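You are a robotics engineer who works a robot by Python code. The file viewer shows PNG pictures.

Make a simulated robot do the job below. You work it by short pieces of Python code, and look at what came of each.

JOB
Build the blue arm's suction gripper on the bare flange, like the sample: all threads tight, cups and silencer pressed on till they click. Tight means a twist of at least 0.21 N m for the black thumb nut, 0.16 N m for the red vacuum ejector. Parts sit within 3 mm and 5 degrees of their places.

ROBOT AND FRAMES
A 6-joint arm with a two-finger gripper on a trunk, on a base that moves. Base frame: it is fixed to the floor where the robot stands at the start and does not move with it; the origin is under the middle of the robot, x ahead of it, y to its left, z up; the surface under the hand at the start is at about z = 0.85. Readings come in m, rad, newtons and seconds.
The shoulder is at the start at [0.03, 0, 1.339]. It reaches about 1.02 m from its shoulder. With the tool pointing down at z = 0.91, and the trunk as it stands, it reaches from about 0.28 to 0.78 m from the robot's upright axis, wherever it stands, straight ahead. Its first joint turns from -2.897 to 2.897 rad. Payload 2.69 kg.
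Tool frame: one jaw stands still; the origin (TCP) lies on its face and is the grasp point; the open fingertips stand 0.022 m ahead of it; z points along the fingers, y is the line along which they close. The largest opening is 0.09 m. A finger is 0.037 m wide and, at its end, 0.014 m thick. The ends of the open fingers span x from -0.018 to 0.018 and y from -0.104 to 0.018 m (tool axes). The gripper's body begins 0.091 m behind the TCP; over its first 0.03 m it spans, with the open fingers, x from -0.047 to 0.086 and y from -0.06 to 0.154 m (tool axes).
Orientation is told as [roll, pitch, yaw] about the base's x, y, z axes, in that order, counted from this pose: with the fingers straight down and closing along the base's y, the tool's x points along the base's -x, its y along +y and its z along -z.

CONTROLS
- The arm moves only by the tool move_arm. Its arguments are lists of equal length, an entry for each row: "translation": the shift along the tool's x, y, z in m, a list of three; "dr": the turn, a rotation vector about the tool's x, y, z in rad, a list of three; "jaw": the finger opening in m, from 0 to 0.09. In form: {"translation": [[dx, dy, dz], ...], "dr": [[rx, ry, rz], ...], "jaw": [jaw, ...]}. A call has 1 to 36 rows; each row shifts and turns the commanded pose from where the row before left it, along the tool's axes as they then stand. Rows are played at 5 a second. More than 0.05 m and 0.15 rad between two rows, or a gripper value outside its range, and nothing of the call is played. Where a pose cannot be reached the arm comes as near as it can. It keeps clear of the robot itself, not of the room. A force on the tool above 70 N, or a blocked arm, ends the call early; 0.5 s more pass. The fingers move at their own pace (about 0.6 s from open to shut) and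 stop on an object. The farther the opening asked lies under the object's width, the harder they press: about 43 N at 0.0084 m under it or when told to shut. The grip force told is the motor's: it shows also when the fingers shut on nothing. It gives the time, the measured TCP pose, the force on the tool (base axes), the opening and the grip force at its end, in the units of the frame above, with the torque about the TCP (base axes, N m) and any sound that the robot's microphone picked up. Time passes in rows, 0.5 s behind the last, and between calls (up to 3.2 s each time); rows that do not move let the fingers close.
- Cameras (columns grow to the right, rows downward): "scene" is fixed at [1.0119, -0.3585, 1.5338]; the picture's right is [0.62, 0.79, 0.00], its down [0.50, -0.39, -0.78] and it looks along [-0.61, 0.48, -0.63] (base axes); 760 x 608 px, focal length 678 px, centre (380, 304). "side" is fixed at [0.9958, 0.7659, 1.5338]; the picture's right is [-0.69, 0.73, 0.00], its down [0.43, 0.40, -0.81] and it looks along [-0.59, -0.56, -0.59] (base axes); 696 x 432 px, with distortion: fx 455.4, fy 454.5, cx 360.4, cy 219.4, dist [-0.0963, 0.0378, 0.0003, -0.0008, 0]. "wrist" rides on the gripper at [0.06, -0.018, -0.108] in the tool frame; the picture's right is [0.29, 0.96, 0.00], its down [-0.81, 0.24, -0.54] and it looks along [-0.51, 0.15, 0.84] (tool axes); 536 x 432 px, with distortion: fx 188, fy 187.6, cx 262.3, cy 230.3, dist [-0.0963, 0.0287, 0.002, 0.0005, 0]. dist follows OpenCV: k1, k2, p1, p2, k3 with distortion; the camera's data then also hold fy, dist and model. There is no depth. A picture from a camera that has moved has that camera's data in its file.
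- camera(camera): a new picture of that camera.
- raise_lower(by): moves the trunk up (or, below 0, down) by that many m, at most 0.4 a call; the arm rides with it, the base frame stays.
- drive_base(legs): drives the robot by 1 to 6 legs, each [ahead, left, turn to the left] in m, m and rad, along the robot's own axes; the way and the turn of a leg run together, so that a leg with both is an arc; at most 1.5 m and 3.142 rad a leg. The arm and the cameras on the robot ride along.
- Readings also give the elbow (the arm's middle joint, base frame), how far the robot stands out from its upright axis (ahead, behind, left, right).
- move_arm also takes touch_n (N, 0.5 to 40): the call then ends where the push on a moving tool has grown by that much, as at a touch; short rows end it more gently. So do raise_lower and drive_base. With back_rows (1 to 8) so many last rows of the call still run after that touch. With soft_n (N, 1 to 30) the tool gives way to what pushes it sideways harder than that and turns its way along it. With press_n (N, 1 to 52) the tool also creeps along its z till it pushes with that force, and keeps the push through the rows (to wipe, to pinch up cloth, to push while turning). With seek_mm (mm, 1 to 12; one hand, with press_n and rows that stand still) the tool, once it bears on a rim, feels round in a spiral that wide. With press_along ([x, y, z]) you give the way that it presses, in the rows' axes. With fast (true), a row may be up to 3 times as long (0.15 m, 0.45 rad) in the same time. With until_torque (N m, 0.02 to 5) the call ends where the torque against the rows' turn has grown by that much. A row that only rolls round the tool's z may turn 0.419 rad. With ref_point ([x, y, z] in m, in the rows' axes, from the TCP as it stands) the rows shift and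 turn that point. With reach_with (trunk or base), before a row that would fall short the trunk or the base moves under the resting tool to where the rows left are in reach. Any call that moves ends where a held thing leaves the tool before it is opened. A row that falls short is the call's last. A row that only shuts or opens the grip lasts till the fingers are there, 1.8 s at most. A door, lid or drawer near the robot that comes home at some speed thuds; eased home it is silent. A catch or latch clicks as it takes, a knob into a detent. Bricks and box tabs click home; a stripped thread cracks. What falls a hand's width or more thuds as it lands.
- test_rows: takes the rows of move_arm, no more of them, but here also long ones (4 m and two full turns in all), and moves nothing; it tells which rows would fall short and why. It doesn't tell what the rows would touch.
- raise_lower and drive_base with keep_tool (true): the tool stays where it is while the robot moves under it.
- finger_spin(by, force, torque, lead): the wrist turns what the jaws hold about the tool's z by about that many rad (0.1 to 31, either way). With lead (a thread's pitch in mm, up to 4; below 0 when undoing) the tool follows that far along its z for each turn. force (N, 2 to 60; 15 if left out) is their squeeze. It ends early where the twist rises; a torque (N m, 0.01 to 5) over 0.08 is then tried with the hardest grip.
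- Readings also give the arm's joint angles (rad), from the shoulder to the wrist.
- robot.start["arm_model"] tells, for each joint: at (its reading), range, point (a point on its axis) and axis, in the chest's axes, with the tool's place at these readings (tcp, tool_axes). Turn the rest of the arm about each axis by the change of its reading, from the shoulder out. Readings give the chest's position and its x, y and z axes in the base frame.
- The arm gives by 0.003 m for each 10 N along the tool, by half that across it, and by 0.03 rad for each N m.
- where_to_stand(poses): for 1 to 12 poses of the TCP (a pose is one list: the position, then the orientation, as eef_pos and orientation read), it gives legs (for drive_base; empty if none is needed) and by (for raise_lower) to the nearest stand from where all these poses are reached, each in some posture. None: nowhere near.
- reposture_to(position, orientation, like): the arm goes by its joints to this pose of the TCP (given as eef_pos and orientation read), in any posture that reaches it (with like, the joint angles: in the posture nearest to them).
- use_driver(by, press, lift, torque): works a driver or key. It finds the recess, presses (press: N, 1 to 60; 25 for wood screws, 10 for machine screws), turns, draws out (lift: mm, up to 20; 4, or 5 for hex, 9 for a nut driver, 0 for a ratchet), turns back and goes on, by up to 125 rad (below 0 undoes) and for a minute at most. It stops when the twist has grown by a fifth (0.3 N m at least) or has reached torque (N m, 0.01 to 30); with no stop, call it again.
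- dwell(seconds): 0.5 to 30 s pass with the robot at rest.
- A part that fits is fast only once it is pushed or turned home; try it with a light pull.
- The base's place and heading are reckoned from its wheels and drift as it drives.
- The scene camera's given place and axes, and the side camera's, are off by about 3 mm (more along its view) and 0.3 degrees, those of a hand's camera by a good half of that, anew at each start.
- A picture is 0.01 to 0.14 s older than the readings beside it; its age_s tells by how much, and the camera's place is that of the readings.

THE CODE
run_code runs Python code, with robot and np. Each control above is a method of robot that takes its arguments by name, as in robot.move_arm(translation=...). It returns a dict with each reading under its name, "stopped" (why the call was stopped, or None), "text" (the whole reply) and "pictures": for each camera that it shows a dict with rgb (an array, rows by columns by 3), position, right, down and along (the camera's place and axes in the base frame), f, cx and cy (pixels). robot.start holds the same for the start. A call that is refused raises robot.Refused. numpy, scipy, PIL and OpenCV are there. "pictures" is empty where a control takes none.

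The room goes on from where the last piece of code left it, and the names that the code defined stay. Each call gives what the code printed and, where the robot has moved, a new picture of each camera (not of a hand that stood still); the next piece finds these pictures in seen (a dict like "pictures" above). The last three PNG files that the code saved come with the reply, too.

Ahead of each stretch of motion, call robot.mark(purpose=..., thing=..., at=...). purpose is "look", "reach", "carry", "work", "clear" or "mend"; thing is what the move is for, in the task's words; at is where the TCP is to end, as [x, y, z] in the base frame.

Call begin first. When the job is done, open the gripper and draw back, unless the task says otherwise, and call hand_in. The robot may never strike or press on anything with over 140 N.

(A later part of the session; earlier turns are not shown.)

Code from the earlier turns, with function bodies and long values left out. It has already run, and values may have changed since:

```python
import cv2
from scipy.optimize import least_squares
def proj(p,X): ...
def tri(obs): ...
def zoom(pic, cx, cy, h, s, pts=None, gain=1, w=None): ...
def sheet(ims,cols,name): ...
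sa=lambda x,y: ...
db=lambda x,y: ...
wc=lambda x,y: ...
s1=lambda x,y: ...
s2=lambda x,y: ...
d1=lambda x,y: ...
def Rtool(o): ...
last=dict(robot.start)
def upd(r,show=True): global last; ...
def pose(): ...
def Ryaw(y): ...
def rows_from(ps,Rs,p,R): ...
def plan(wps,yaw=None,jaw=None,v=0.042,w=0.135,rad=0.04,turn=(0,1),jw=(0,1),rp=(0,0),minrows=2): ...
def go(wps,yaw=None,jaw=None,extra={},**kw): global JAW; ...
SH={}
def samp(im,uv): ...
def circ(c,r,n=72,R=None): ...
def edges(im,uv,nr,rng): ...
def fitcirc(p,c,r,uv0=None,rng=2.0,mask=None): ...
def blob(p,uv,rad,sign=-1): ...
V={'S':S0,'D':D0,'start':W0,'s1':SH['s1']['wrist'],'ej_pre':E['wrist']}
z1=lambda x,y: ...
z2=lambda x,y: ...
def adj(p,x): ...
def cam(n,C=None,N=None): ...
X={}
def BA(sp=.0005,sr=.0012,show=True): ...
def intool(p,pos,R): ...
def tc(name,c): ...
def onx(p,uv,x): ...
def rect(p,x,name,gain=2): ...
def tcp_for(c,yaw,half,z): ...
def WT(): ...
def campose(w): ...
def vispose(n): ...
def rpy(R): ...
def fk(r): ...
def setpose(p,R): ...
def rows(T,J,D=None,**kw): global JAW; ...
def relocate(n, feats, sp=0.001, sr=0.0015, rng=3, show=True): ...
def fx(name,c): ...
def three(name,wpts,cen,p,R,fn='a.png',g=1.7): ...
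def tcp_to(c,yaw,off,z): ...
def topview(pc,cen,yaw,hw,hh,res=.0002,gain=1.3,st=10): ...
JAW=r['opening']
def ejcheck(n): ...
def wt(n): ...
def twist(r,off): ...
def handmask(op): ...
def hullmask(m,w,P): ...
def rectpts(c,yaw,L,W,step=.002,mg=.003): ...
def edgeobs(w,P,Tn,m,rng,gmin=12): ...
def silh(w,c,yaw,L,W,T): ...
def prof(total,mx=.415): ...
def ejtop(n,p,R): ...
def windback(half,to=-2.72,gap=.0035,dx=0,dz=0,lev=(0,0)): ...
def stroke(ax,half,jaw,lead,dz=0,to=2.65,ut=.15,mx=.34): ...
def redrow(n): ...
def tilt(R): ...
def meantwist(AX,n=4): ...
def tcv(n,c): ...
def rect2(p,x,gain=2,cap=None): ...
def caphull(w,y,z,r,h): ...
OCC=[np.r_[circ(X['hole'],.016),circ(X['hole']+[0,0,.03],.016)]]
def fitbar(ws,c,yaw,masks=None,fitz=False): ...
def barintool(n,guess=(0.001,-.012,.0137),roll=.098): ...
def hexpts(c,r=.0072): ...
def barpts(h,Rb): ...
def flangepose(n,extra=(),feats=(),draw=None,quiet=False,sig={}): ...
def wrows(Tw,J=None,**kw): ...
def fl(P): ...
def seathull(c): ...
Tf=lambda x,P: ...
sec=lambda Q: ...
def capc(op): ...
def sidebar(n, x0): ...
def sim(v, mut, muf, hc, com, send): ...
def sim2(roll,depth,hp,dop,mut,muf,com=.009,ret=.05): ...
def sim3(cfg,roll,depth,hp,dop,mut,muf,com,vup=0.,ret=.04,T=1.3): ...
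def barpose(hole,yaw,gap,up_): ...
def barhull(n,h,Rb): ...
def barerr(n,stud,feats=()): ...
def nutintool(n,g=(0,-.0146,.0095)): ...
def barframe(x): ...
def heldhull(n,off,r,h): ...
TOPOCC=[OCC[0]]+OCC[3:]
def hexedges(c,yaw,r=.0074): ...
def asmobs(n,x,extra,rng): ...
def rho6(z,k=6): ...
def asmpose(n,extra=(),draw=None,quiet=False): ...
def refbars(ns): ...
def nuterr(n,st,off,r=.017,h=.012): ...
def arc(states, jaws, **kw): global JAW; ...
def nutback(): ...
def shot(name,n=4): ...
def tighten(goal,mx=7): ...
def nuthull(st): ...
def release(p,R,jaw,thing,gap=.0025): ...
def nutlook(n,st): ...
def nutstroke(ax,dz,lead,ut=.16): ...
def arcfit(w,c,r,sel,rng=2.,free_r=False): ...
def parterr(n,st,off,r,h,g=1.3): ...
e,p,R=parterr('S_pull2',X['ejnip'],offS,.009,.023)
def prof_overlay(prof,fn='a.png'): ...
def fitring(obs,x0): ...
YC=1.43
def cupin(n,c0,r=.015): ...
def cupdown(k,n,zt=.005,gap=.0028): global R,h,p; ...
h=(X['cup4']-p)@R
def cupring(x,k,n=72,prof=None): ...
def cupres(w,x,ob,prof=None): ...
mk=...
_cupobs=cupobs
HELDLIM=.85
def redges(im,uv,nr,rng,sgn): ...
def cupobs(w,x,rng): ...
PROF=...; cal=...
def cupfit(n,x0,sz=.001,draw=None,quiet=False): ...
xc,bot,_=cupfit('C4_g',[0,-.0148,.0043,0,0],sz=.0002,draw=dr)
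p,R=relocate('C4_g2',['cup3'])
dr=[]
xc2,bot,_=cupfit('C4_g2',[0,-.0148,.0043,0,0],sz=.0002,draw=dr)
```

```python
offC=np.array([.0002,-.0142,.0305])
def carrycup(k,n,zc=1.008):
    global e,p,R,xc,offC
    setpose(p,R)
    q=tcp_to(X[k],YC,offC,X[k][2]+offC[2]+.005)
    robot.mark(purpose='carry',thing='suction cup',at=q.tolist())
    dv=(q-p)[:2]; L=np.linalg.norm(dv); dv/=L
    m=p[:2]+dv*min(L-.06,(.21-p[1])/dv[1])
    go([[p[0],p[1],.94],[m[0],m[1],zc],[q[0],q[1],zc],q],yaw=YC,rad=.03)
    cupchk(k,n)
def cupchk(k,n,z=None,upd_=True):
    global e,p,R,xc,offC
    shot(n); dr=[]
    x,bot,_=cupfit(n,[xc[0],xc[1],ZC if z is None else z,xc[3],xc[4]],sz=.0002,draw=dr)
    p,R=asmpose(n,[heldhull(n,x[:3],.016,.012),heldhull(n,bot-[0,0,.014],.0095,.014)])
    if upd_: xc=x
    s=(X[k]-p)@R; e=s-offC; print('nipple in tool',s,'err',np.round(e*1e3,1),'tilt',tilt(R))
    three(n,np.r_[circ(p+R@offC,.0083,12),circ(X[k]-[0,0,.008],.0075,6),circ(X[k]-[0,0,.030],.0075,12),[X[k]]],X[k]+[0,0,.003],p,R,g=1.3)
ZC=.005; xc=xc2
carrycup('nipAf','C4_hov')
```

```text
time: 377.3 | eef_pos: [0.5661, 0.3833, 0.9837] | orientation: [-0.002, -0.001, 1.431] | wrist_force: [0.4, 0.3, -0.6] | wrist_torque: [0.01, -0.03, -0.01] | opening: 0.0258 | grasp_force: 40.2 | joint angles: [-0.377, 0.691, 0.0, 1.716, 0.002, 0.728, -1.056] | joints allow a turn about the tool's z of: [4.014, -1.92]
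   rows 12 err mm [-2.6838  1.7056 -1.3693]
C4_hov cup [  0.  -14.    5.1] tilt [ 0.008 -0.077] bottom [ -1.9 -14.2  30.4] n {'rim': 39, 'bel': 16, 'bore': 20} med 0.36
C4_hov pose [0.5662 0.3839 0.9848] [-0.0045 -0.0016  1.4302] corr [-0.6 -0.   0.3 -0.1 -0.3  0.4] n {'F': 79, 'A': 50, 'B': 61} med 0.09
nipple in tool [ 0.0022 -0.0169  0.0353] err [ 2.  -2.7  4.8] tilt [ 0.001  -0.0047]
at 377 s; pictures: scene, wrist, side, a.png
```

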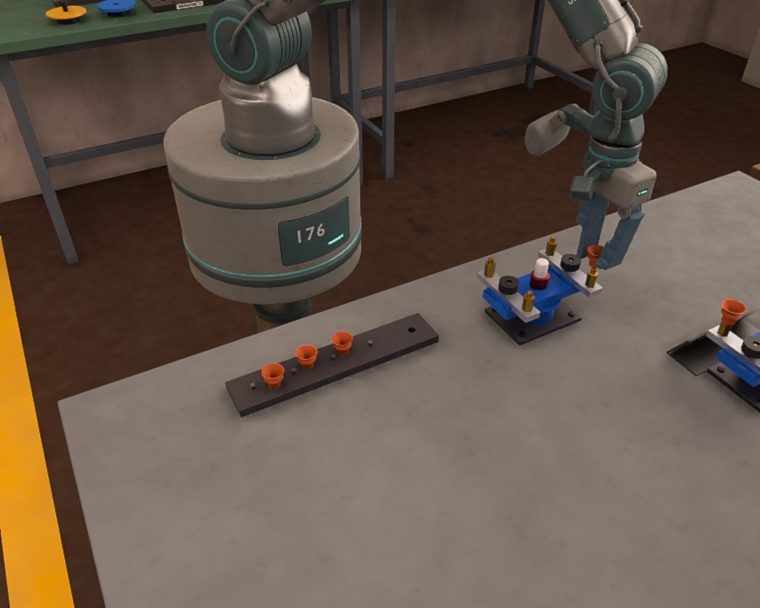

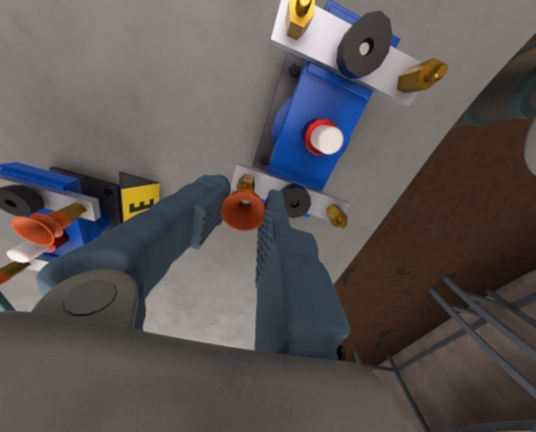

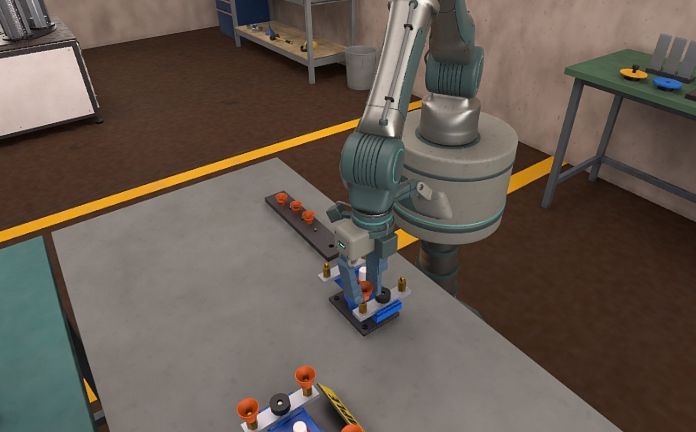

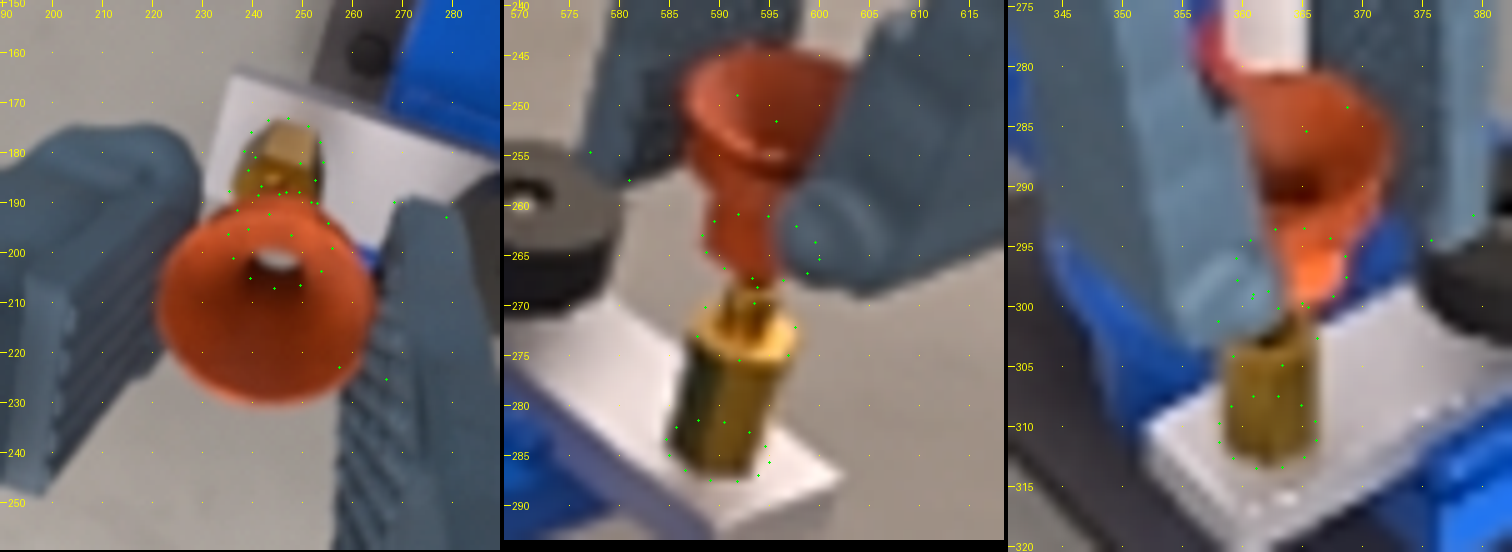

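```python
robot.mark(purpose='carry',thing='suction cup',at=(p+R@[e[0],e[1],.003]).tolist())
rows([[e[0]*.85,e[1]*.85,.001],[0,0,.0018]],JAW)
cupchk('nipAf','C4_h2',upd_=False)
pts=proj(WT(),np.r_[circ(offC,.004,24),cupring(xc2,'rim',36),cupring(xc2,'bel',36)])
sheet([zoom(wt('C4_g2'),243,205,30,11,pts,1.6),zoom(wt('C4_h2'),243,205,30,11,pts,1.3)],2,'b.png')
```

```text
time: 378.1 | eef_pos: [0.568, 0.3809, 0.9804] | orientation: [-0.004, -0.001, 1.431] | wrist_force: [-0.1, -0.6, 0.7] | wrist_torque: [-0.01, 0.01, 0.01] | opening: 0.0258 | grasp_force: 40.5 | joint angles: [-0.372, 0.698, 0.0, 1.71, 0.0, 0.726, -1.059] | joints allow a turn about the tool's z of: [4.014, -1.92]
C4_h2 cup [ -0.1 -14.1   5. ] tilt [-0.    -0.058] bottom [ -1.5 -14.1  30.4] n {'rim': 39, 'bel': 18, 'bore': 20} med 0.35
C4_h2 pose [0.569  0.3818 0.9827] [-0.003  -0.0018  1.431 ] corr [ 0.2  1.  -1.4 -0.3  0.2 -0.7] n {'F': 81, 'A': 46, 'B': 60} med 0.09
nipple in tool [ 0.0005 -0.014   0.0332] err [0.3 0.2 2.7] tilt [ 0.0014 -0.0032]
at 378 s; pictures: scene, wrist, side, a.png, b.png
```

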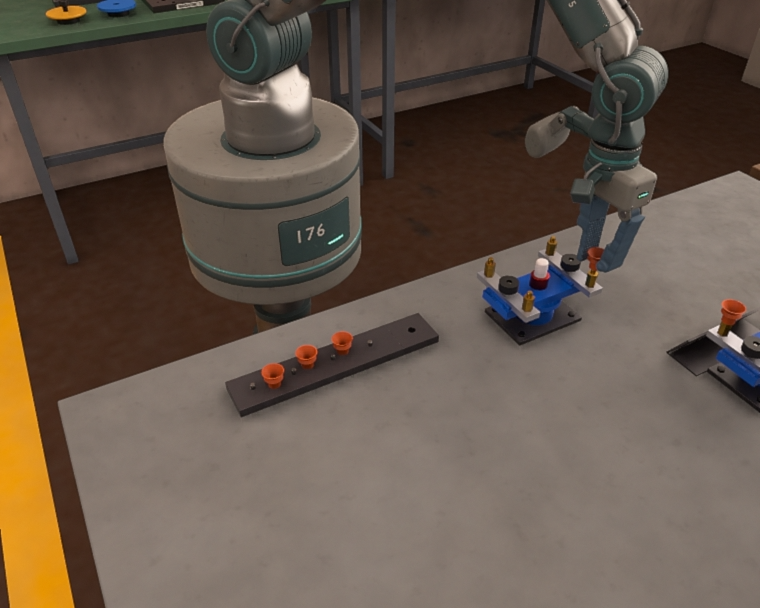

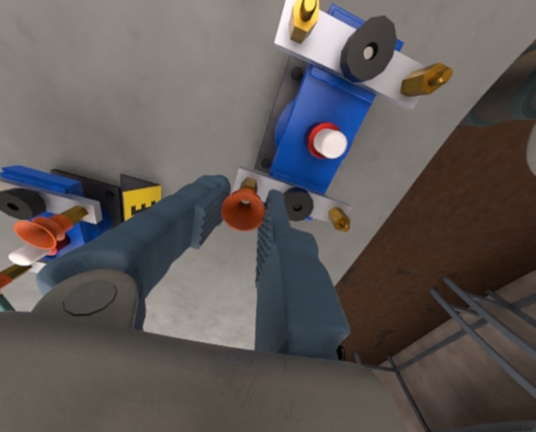

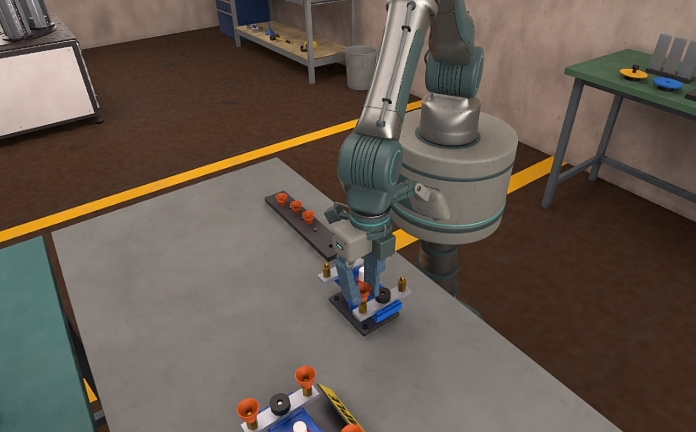

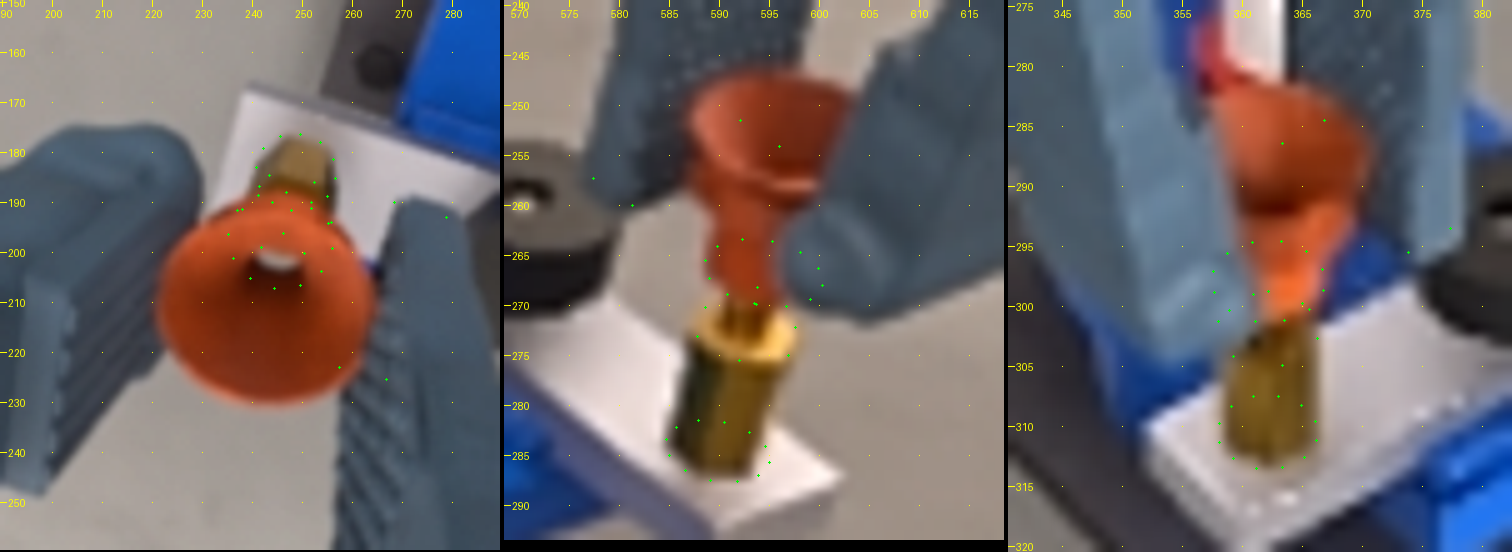

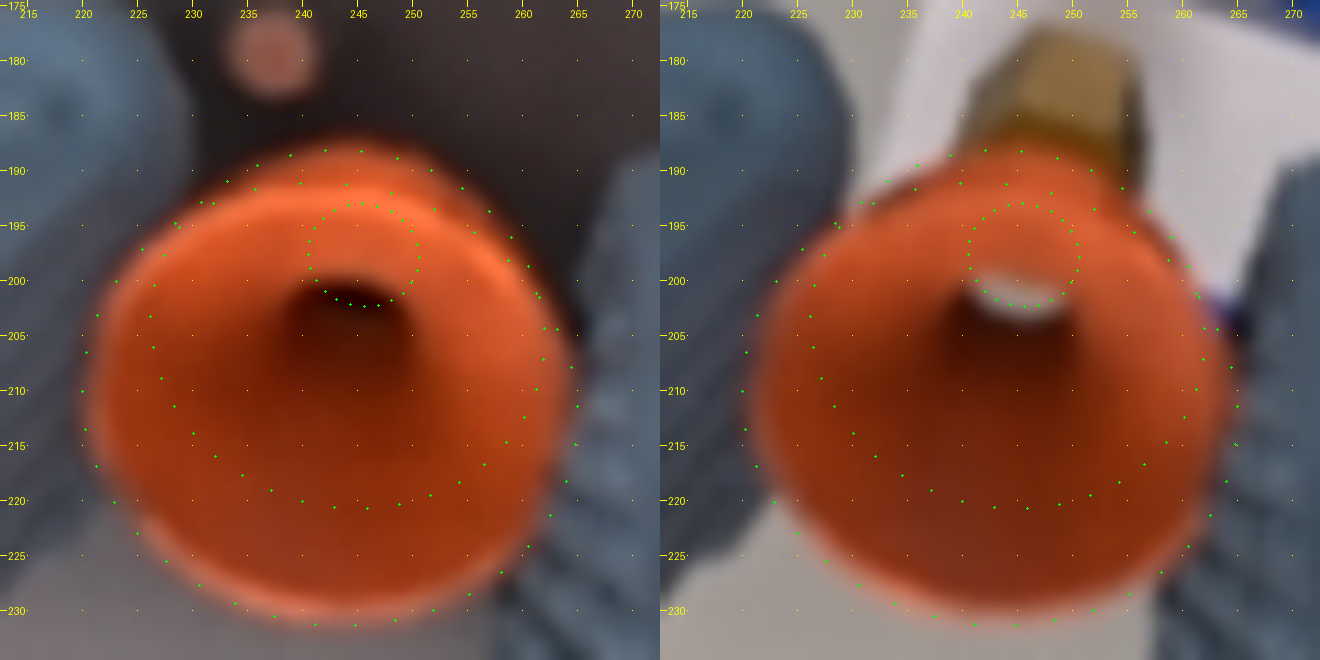

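```python
robot.mark(purpose='carry',thing='suction cup',at=(p+R@[e[0],e[1],e[2]+.008]).tolist())
rows([[.0003,.0001,.0015]]+[[0,0,.002]]*4,JAW,touch_n=4)
cupchk('nipAf','C4_t',upd_=False)
```

```text
time: 379.5 | eef_pos: [0.5691, 0.3804, 0.9734] | orientation: [-0.002, -0.003, 1.431] | wrist_force: [-0.8, 0.8, -0.4] | wrist_torque: [0.03, 0.04, 0.01] | opening: 0.0258 | grasp_force: 40.0 | joint angles: [-0.372, 0.714, 0.0, 1.71, 0.002, 0.71, -1.063] | joints allow a turn about the tool's z of: [4.014, -1.92]
C4_t cup [  0.3 -14.    5. ] tilt [ 0.012 -0.045] bottom [ -0.9 -14.3  30.4] n {'rim': 32, 'bel': 10, 'bore': 26} med 0.26
C4_t pose [0.5686 0.3815 0.9736] [-0.0044 -0.0014  1.4328] corr [ 1.   1.8  0.8  0.3  0.3 -1. ] n {'F': 76, 'A': 39, 'B': 57} med 0.09
nipple in tool [ 0.0002 -0.0143  0.0241] err [-0.  -0.1 -6.4] tilt [ 0.0008 -0.0045]
at 379 s; pictures: scene, wrist, side, a.png
```

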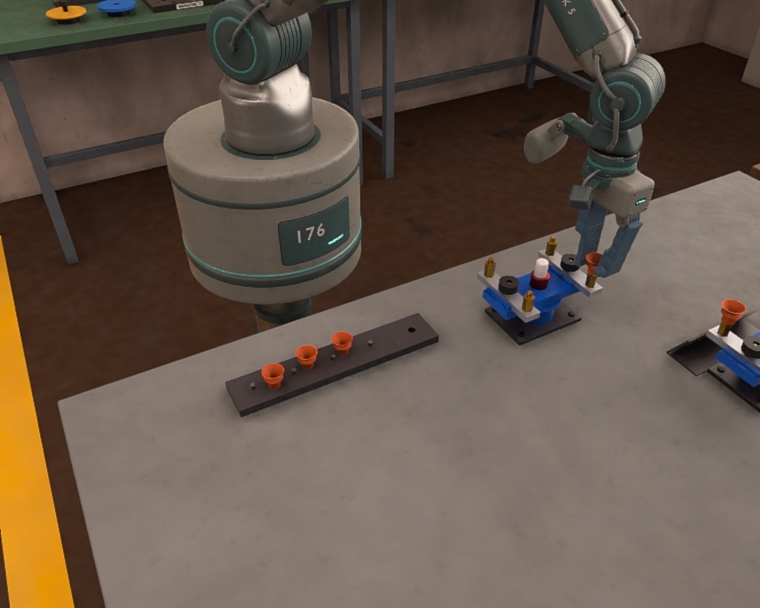

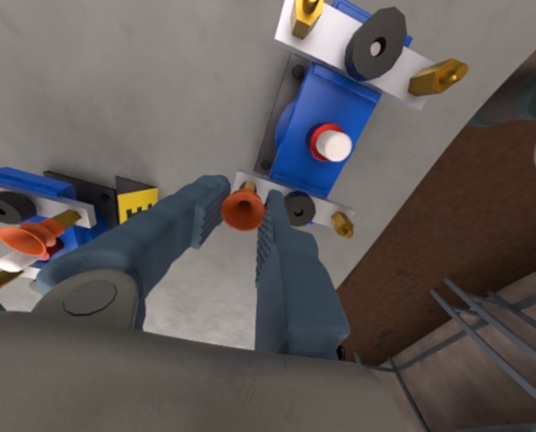

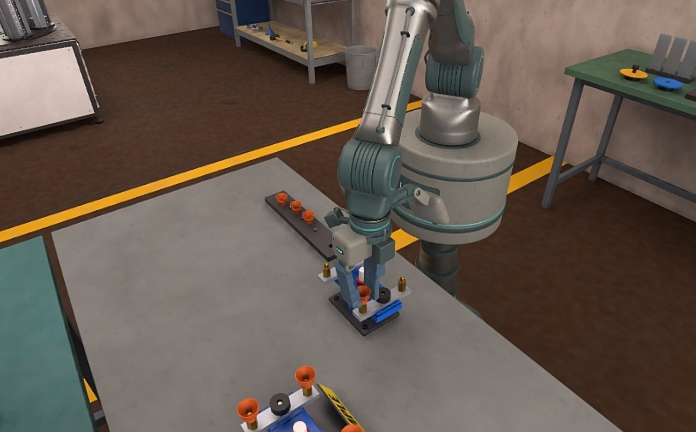

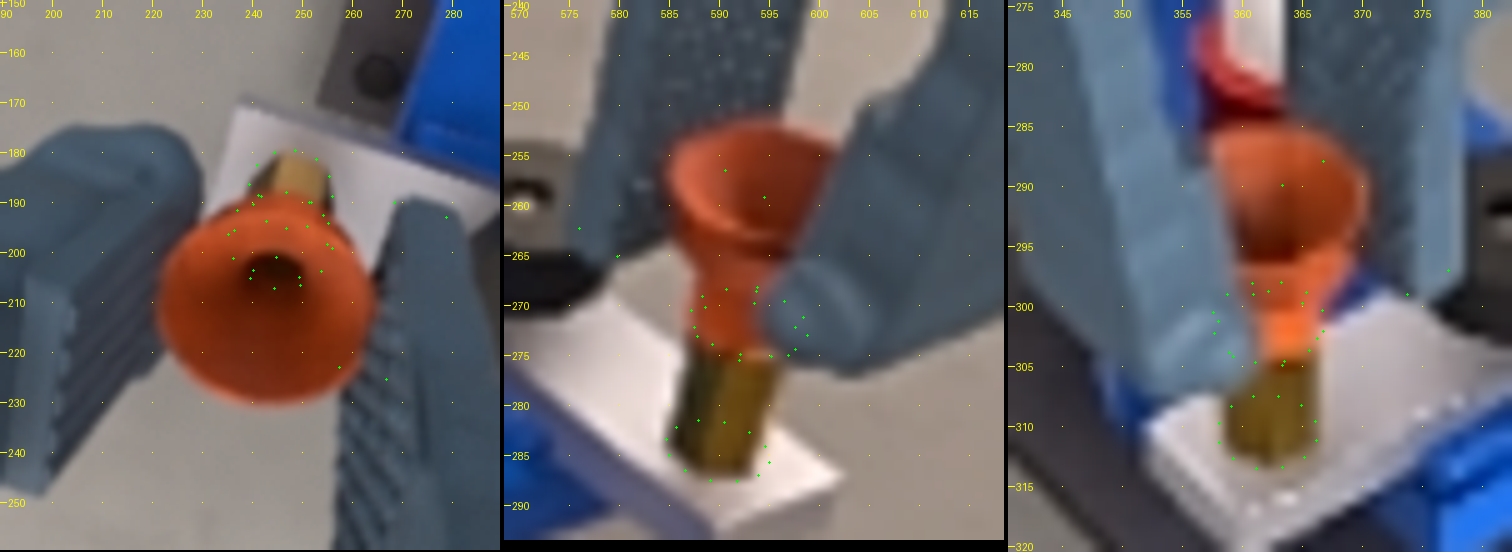

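```python
robot.mark(purpose='work',thing='suction cup',at=(p+R@[0,0,e[2]+.008]).tolist())
r=rows([[0,0,0]]*6,JAW,press_n=16)
cupchk('nipAf','C4_p',upd_=False); print(SH['C4_p'].keys(), r.keys())
```

```text
time: 380.8 | eef_pos: [0.5687, 0.3812, 0.9719] | orientation: [-0.006, -0.002, 1.43] | wrist_force: [-5.8, 0.7, 16.5] | mean force: [-4.16, 0.68, 13.54] | wrist_torque: [-0.05, -0.15, -0.05] | opening: 0.025 | grasp_force: 39.8 | joint angles: [-0.374, 0.721, 0.0, 1.705, -0.003, 0.705, -1.056] | joints allow a turn about the tool's z of: [4.014, -1.92] | heard: snap
C4_p cup [  0.2 -13.9   5. ] tilt [ 0.006 -0.048] bottom [ -1.  -14.   30.3] n {'rim': 46, 'bel': 11, 'bore': 25} med 0.36
C4_p pose [0.5687 0.382  0.9713] [-0.0091 -0.001   1.4295] corr [ 0.1  0.7  0.6  0.2 -0.2  0.1] n {'F': 71, 'A': 38, 'B': 57} med 0.1
nipple in tool [ 0.0006 -0.0141  0.0219] err [ 0.4  0.1 -8.6] tilt [-0.0003 -0.0091]
dict_keys(['wrist', 'scene', 'side', 'p', 'R', 'open', 'ob']) dict_keys(['stopped', 'text', 'time', 'eef_pos', 'orientation', 'wrist_force', 'mean force', 'wrist_torque', 'opening', 'grasp_force', 'joint angles', 'elbow', "joints allow a turn about the tool's z of", 'trunk travel left (down, up)', 'robot x, y, heading', 'stands out', 'chest position', 'chest axes', 'heard', 'pictures'])
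at 381 s; pictures: scene, wrist, side, a.png
```

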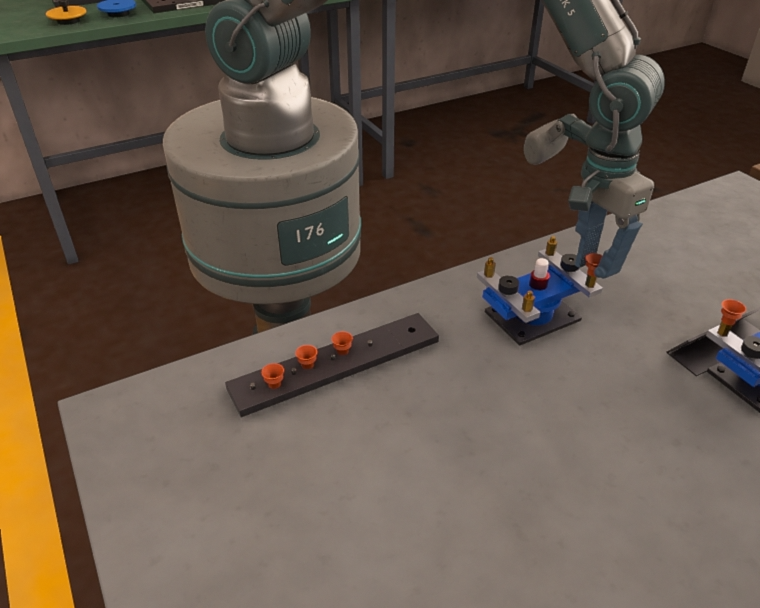

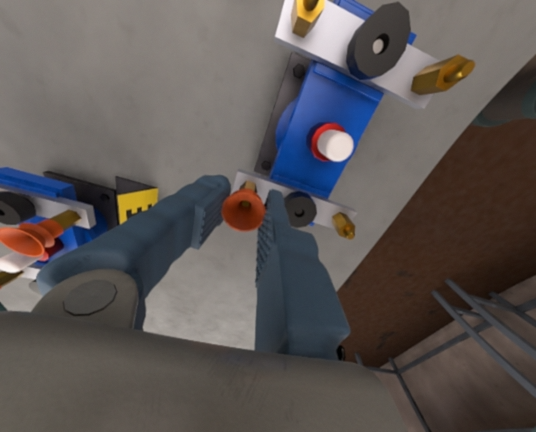

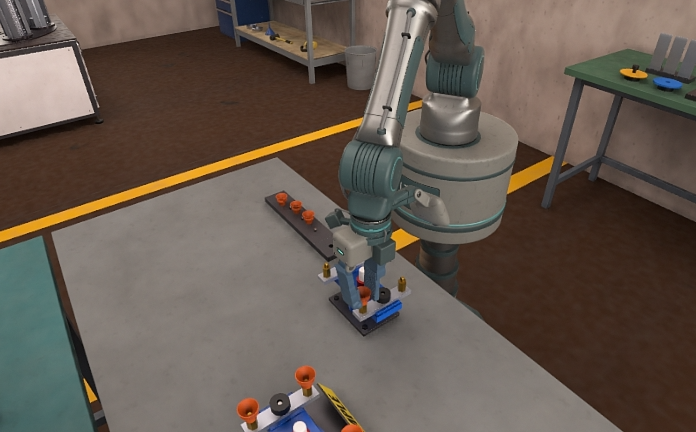

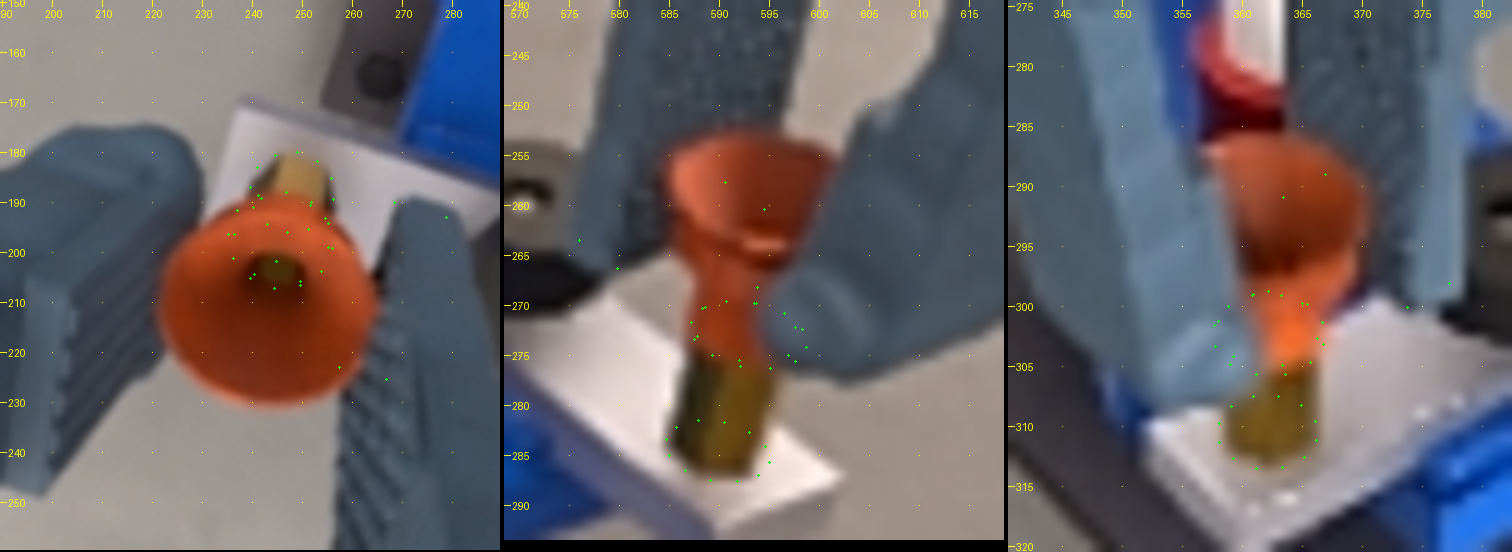

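```python
def lightpull(thing):
    robot.mark(purpose='work',thing=thing,at=p.tolist())
    f0=last['wrist_force'][2]; d=f0/2.75e3
    r=rows([[0,0,-d*.6],[0,0,-d*.4]]+[[0,0,0]]*2,JAW); f1=(r['mean force'][2]*2+r['wrist_force'][2])/3
    if f1>-1.3 and not r.get('heard'):
        d2=(f1+2.3)/2.55e3
        r=rows([[0,0,-d2]]+[[0,0,0]]*3,JAW)
        print('steps mm',d*1e3,d2*1e3)
    return r
r=lightpull('suction cup')
cupchk('nipAf','C4_pull',upd_=False)
```

```text
time: 381.7 | eef_pos: [0.5686, 0.3812, 0.9719] | orientation: [-0.008, -0.002, 1.43] | wrist_force: [-1.1, 2.0, 1.5] | mean force: [-1.8, 2.3, 1.57] | wrist_torque: [-0.03, -0.22, -0.01] | opening: 0.0257 | grasp_force: 40.1 | joint angles: [-0.374, 0.716, 0.0, 1.714, -0.003, 0.702, -1.056] | joints allow a turn about the tool's z of: [4.014, -1.92]
time: 382.6 | eef_pos: [0.5686, 0.3811, 0.9719] | orientation: [-0.008, -0.002, 1.432] | wrist_force: [0.5, 2.7, -1.2] | mean force: [0.19, 2.44, -1.36] | wrist_torque: [0.0, -0.21, 0.02] | opening: 0.0257 | grasp_force: 39.7 | joint angles: [-0.374, 0.714, 0.0, 1.716, -0.002, 0.7, -1.058] | joints allow a turn about the tool's z of: [4.014, -1.92]
steps mm 6.0 1.5084967320261438
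C4_pull cup [  0.2 -14.    5. ] tilt [ 0.007 -0.05 ] bottom [ -1.1 -14.2  30.3] n {'rim': 45, 'bel': 12, 'bore': 26} med 0.37
C4_pull pose [0.5686 0.382  0.9714] [-0.0092 -0.0016  1.4309] corr [ 0.2  0.8  0.6  0.3 -0.2  0.1] n {'F': 71, 'A': 40, 'B': 56} med 0.1
nipple in tool [ 0.0006 -0.0142  0.022 ] err [ 0.4 -0.  -8.5] tilt [ 0.0003 -0.0094]
at 383 s; pictures: scene, wrist, side, a.png
```

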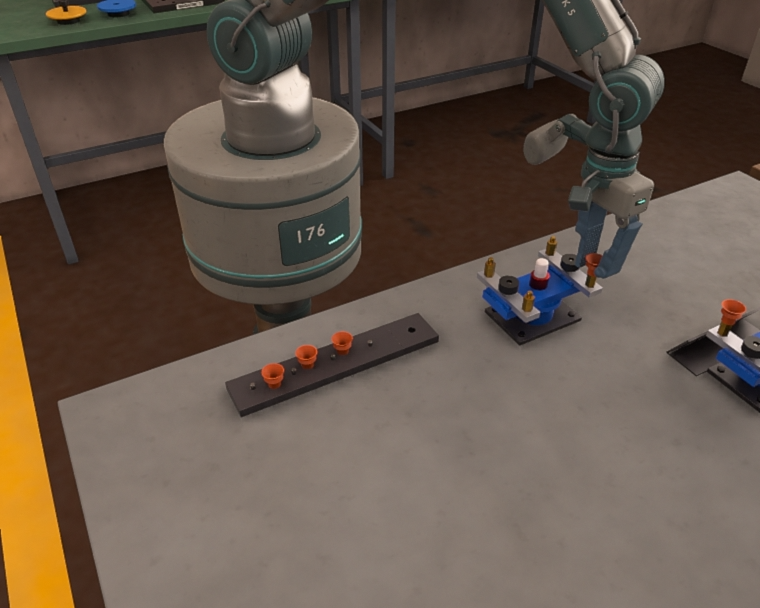

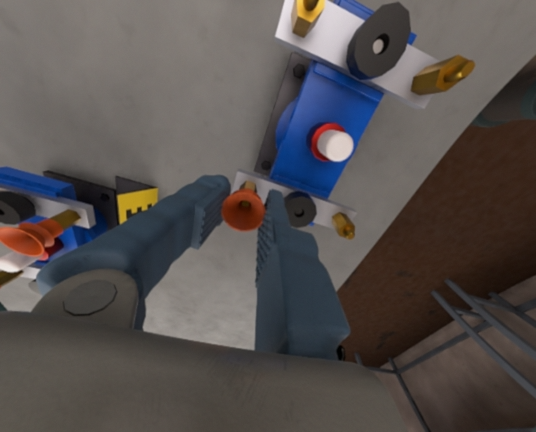

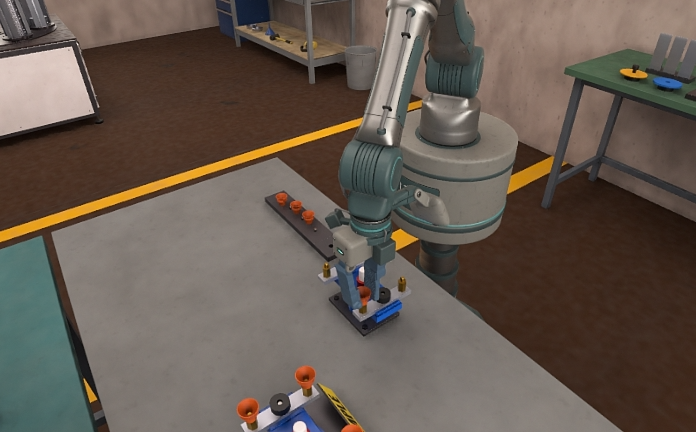

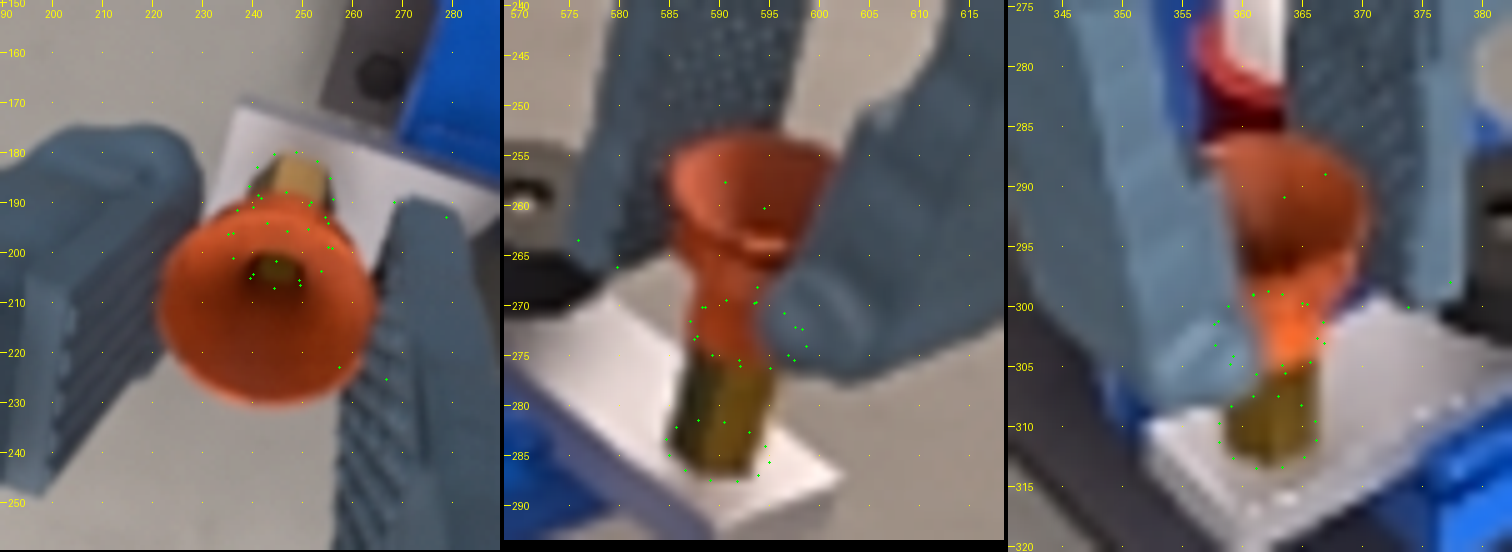

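```python
def nextcup(done,k,n):
    global p,R,h
    hull=np.r_[circ(X[done]-[0,0,.008],.010,12),circ(X[done]+[0,0,.004],.015,12),circ(X[done]+[0,0,.018],.0165,12)]
    OCC.append(hull); TOPOCC.append(hull)
    q0=release(p,R,.040,'suction cup',gap=.005)
    q=tcp_to(X[k],YC,[0,-.020],X[k][2]+.036)
    robot.mark(purpose='reach',thing='suction cup',at=q.tolist())
    dv=(q-q0)[:2]; m=q0[:2]+dv*(.19-q0[1])/dv[1]
    go([[q0[0],q0[1],1.02],[m[0],m[1],1.01],q+[0,0,.03],q],yaw=YC,jaw=.040,rad=.022)
    shot(n); V[n]=SH[n]['wrist']; j=int(k[-1])
    p,R=relocate(n,['cup%d'%i for i in range(j,max(j-2,0),-1)])
    h=(X[k]-p)@R; print(h,cupin(n,h))
    three(n,circ(X[k],.015,16),X[k],p,R,g=1.2)
nextcup('nipAf','cup3','C3_pre')
```

```text
time: 383.8 | eef_pos: [0.5638, 0.3806, 0.9733] | orientation: [0.0, -0.007, 1.431] | wrist_force: [-0.8, -0.6, 0.5] | wrist_torque: [-0.01, 0.0, -0.02] | opening: 0.0398 | grasp_force: 0.0 | joint angles: [-0.374, 0.707, 0.0, 1.726, 0.007, 0.702, -1.065] | joints allow a turn about the tool's z of: [4.014, -1.92]
time: 387.4 | eef_pos: [0.4018, 0.0441, 0.9236] | orientation: [0.007, -0.001, 1.434] | wrist_force: [-0.3, 0.7, 1.0] | wrist_torque: [0.01, 0.0, 0.01] | opening: 0.0398 | grasp_force: 0.2 | joint angles: [0.333, 0.557, 0.0, 2.302, 0.002, 0.286, -1.77] | joints allow a turn about the tool's z of: [4.712, -1.222]
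   rows 13 err mm [ 1.9492 -0.8999  0.919 ]
   cup3 [241.7 195.9] [-0.62  1.88] 15.13 0.07
   cup2 [260.9 124.3] [-1.16  2.83] 14.98 0.09
C3_pre vis [0.4021 0.0425 0.9243] [ 0.0042 -0.001   1.4331] corr [ 0.7 -1.3 -1.  -0.4 -0.1 -0.2] res [-0.1  0.   0.1 -0.1]
[-0.0021 -0.0175  0.0376] (array([-0.0021, -0.0175,  0.0376]), np.float64(0.015266955013893167), np.float64(0.08277878086967325))
at 387 s; pictures: scene, wrist, side, a.png
```

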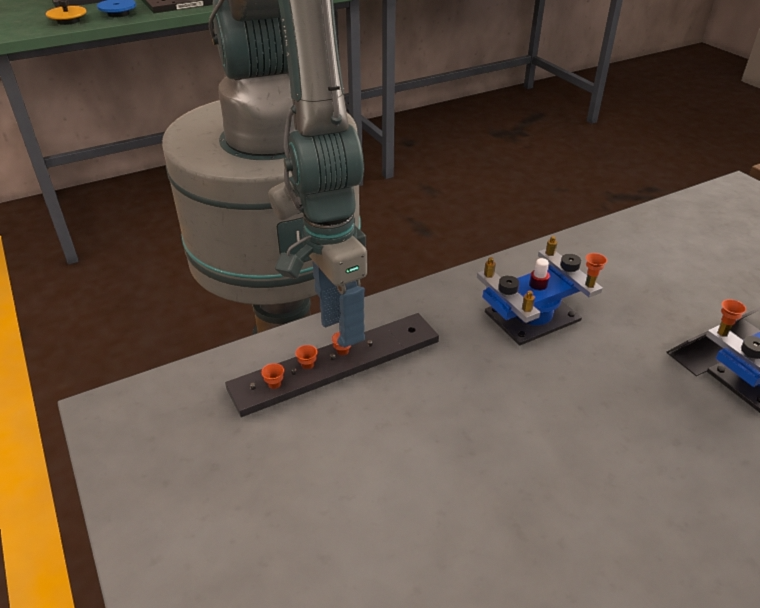

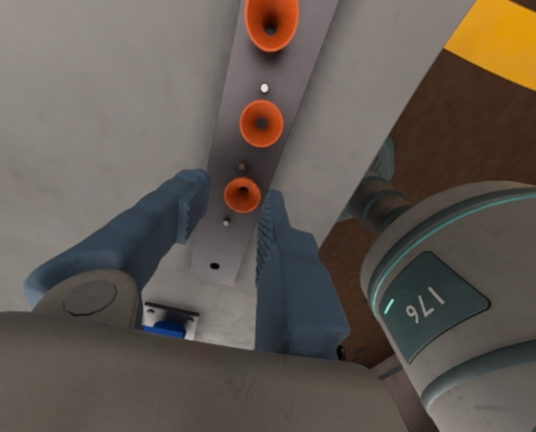

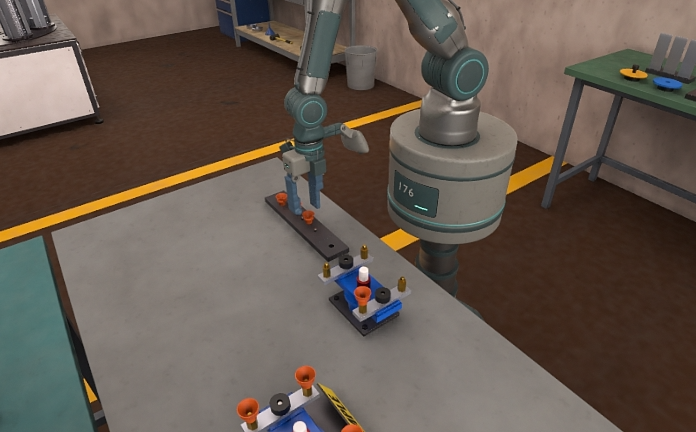

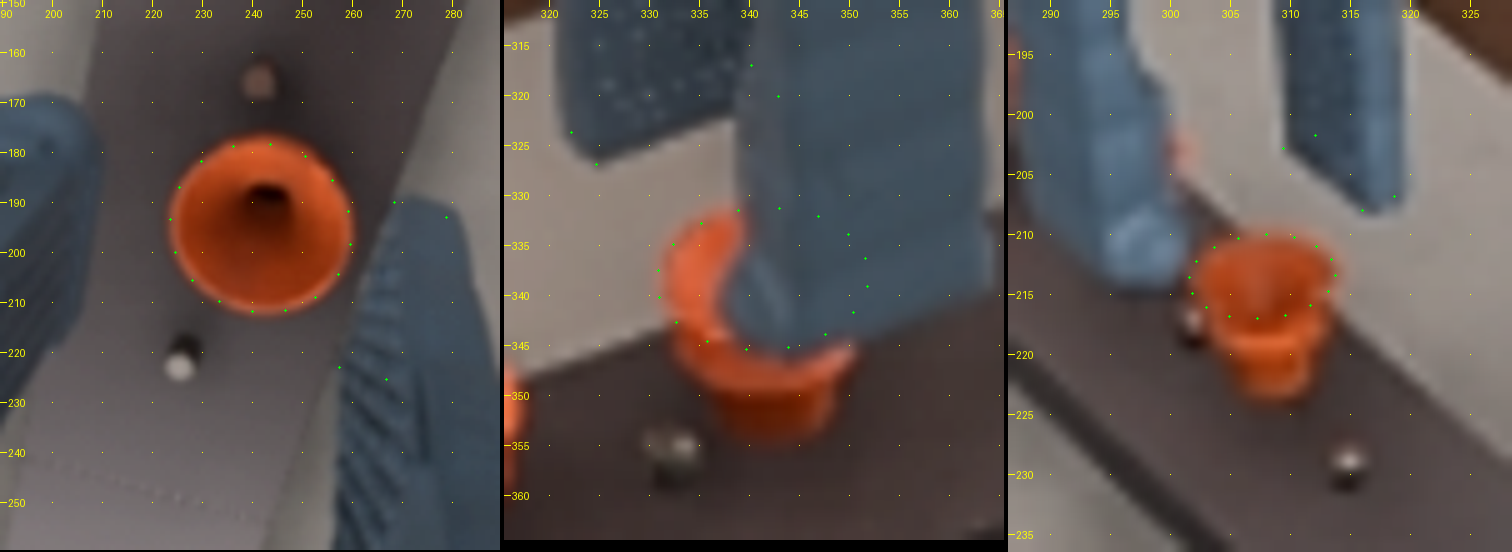

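```python
def cupgrip(k,n):
    global p,R,h,xc,ZC,offC
    d=np.array([h[0]*.7 if abs(h[0])>.001 else 0,(h[1]+.0154)*.9,h[2]-.0052])
    robot.mark(purpose='reach',thing='suction cup',at=(p+R@d).tolist())
    rows([d,[0,0,0],[0,0,0],[0,0,0],[0,0,0]],[.040,.036,.032,.026,.016])
    shot(n); V[n]=SH[n]['wrist']; j=int(k[-1])
    p,R=relocate(n,['cup%d'%(j-1)],show=False) if j>1 else campose(V[n])
    ZC=(((X[k]-p)@R)[2]+.0052)/2; print('ZC',ZC)
    dr=[]; xc,bot,_=cupfit(n,[h[0]-d[0],-.0145,ZC,0,0],sz=.0002,draw=dr)
    offC=np.array([xc[0],(xc[1]+bot[1])/2,ZC+.0255]); print('offC',offC)
    pts=proj(WT(),np.r_[cupring(xc2,'rim',36),cupring(xc2,'bore',18)])
    sheet([zoom(wt('C4_g2'),243,205,30,8,pts,1.6),zoom(wt(n),243,205,30,8,pts,1.6)]+dr,3,'b.png')
cupdown('cup3','C3_at')
if abs(h[0])<.003 and -.021<h[1]<-.0152 and abs(h[2]-.005)<.003: cupgrip('cup3','C3_g')
```

```text
time: 388.7 | eef_pos: [0.4005, 0.0469, 0.8919] | orientation: [0.007, -0.001, 1.434] | wrist_force: [1.2, -0.3, 0.6] | wrist_torque: [-0.01, -0.02, 0.01] | opening: 0.0398 | grasp_force: 0.1 | joint angles: [0.326, 0.641, 0.0, 2.297, 0.003, 0.208, -1.765] | joints allow a turn about the tool's z of: [4.712, -1.222]
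   rows 5 err mm [-1.529   2.2088  0.219 ]
C3_at vis [0.4013 0.0463 0.8922] [ 0.0072 -0.0003  1.4327] corr [ 0.4  0.5 -1.3  0.1  0.1 -0.3] res [-0.2  0.1  0.2 -0.1]
cup in tool [ 0.0015 -0.0187  0.0054] (array([ 0.0017, -0.0187,  0.0054]), np.float64(0.015116559428180416), np.float64(0.09808736539226892))
time: 390.5 | eef_pos: [0.4034, 0.0454, 0.8907] | orientation: [0.004, 0.001, 1.432] | wrist_force: [-0.3, -0.4, 0.1] | mean force: [-0.18, -0.27, -0.06] | wrist_torque: [0.03, 0.01, 0.0] | opening: 0.0255 | grasp_force: 37.9 | joint angles: [0.328, 0.646, 0.0, 2.29, -0.002, 0.208, -1.761] | joints allow a turn about the tool's z of: [4.712, -1.222]
C3_g vis [0.4038 0.0441 0.8917] [ 0.0042 -0.0002  1.4331] corr [ 0.6 -0.1 -0.1 -0.  -0.1 -0.1] res [ 0. -0.]
ZC 0.005072483754203986
C3_g cup [ -0.7 -14.3   5.1] tilt [-0.024 -0.001] bottom [ -0.7 -13.7  30.5] n {'rim': 53, 'bel': 20, 'bore': 26} med 0.17
offC [-0.0007 -0.014   0.0306]
at 391 s; pictures: scene, wrist, side, a.png, b.png
```

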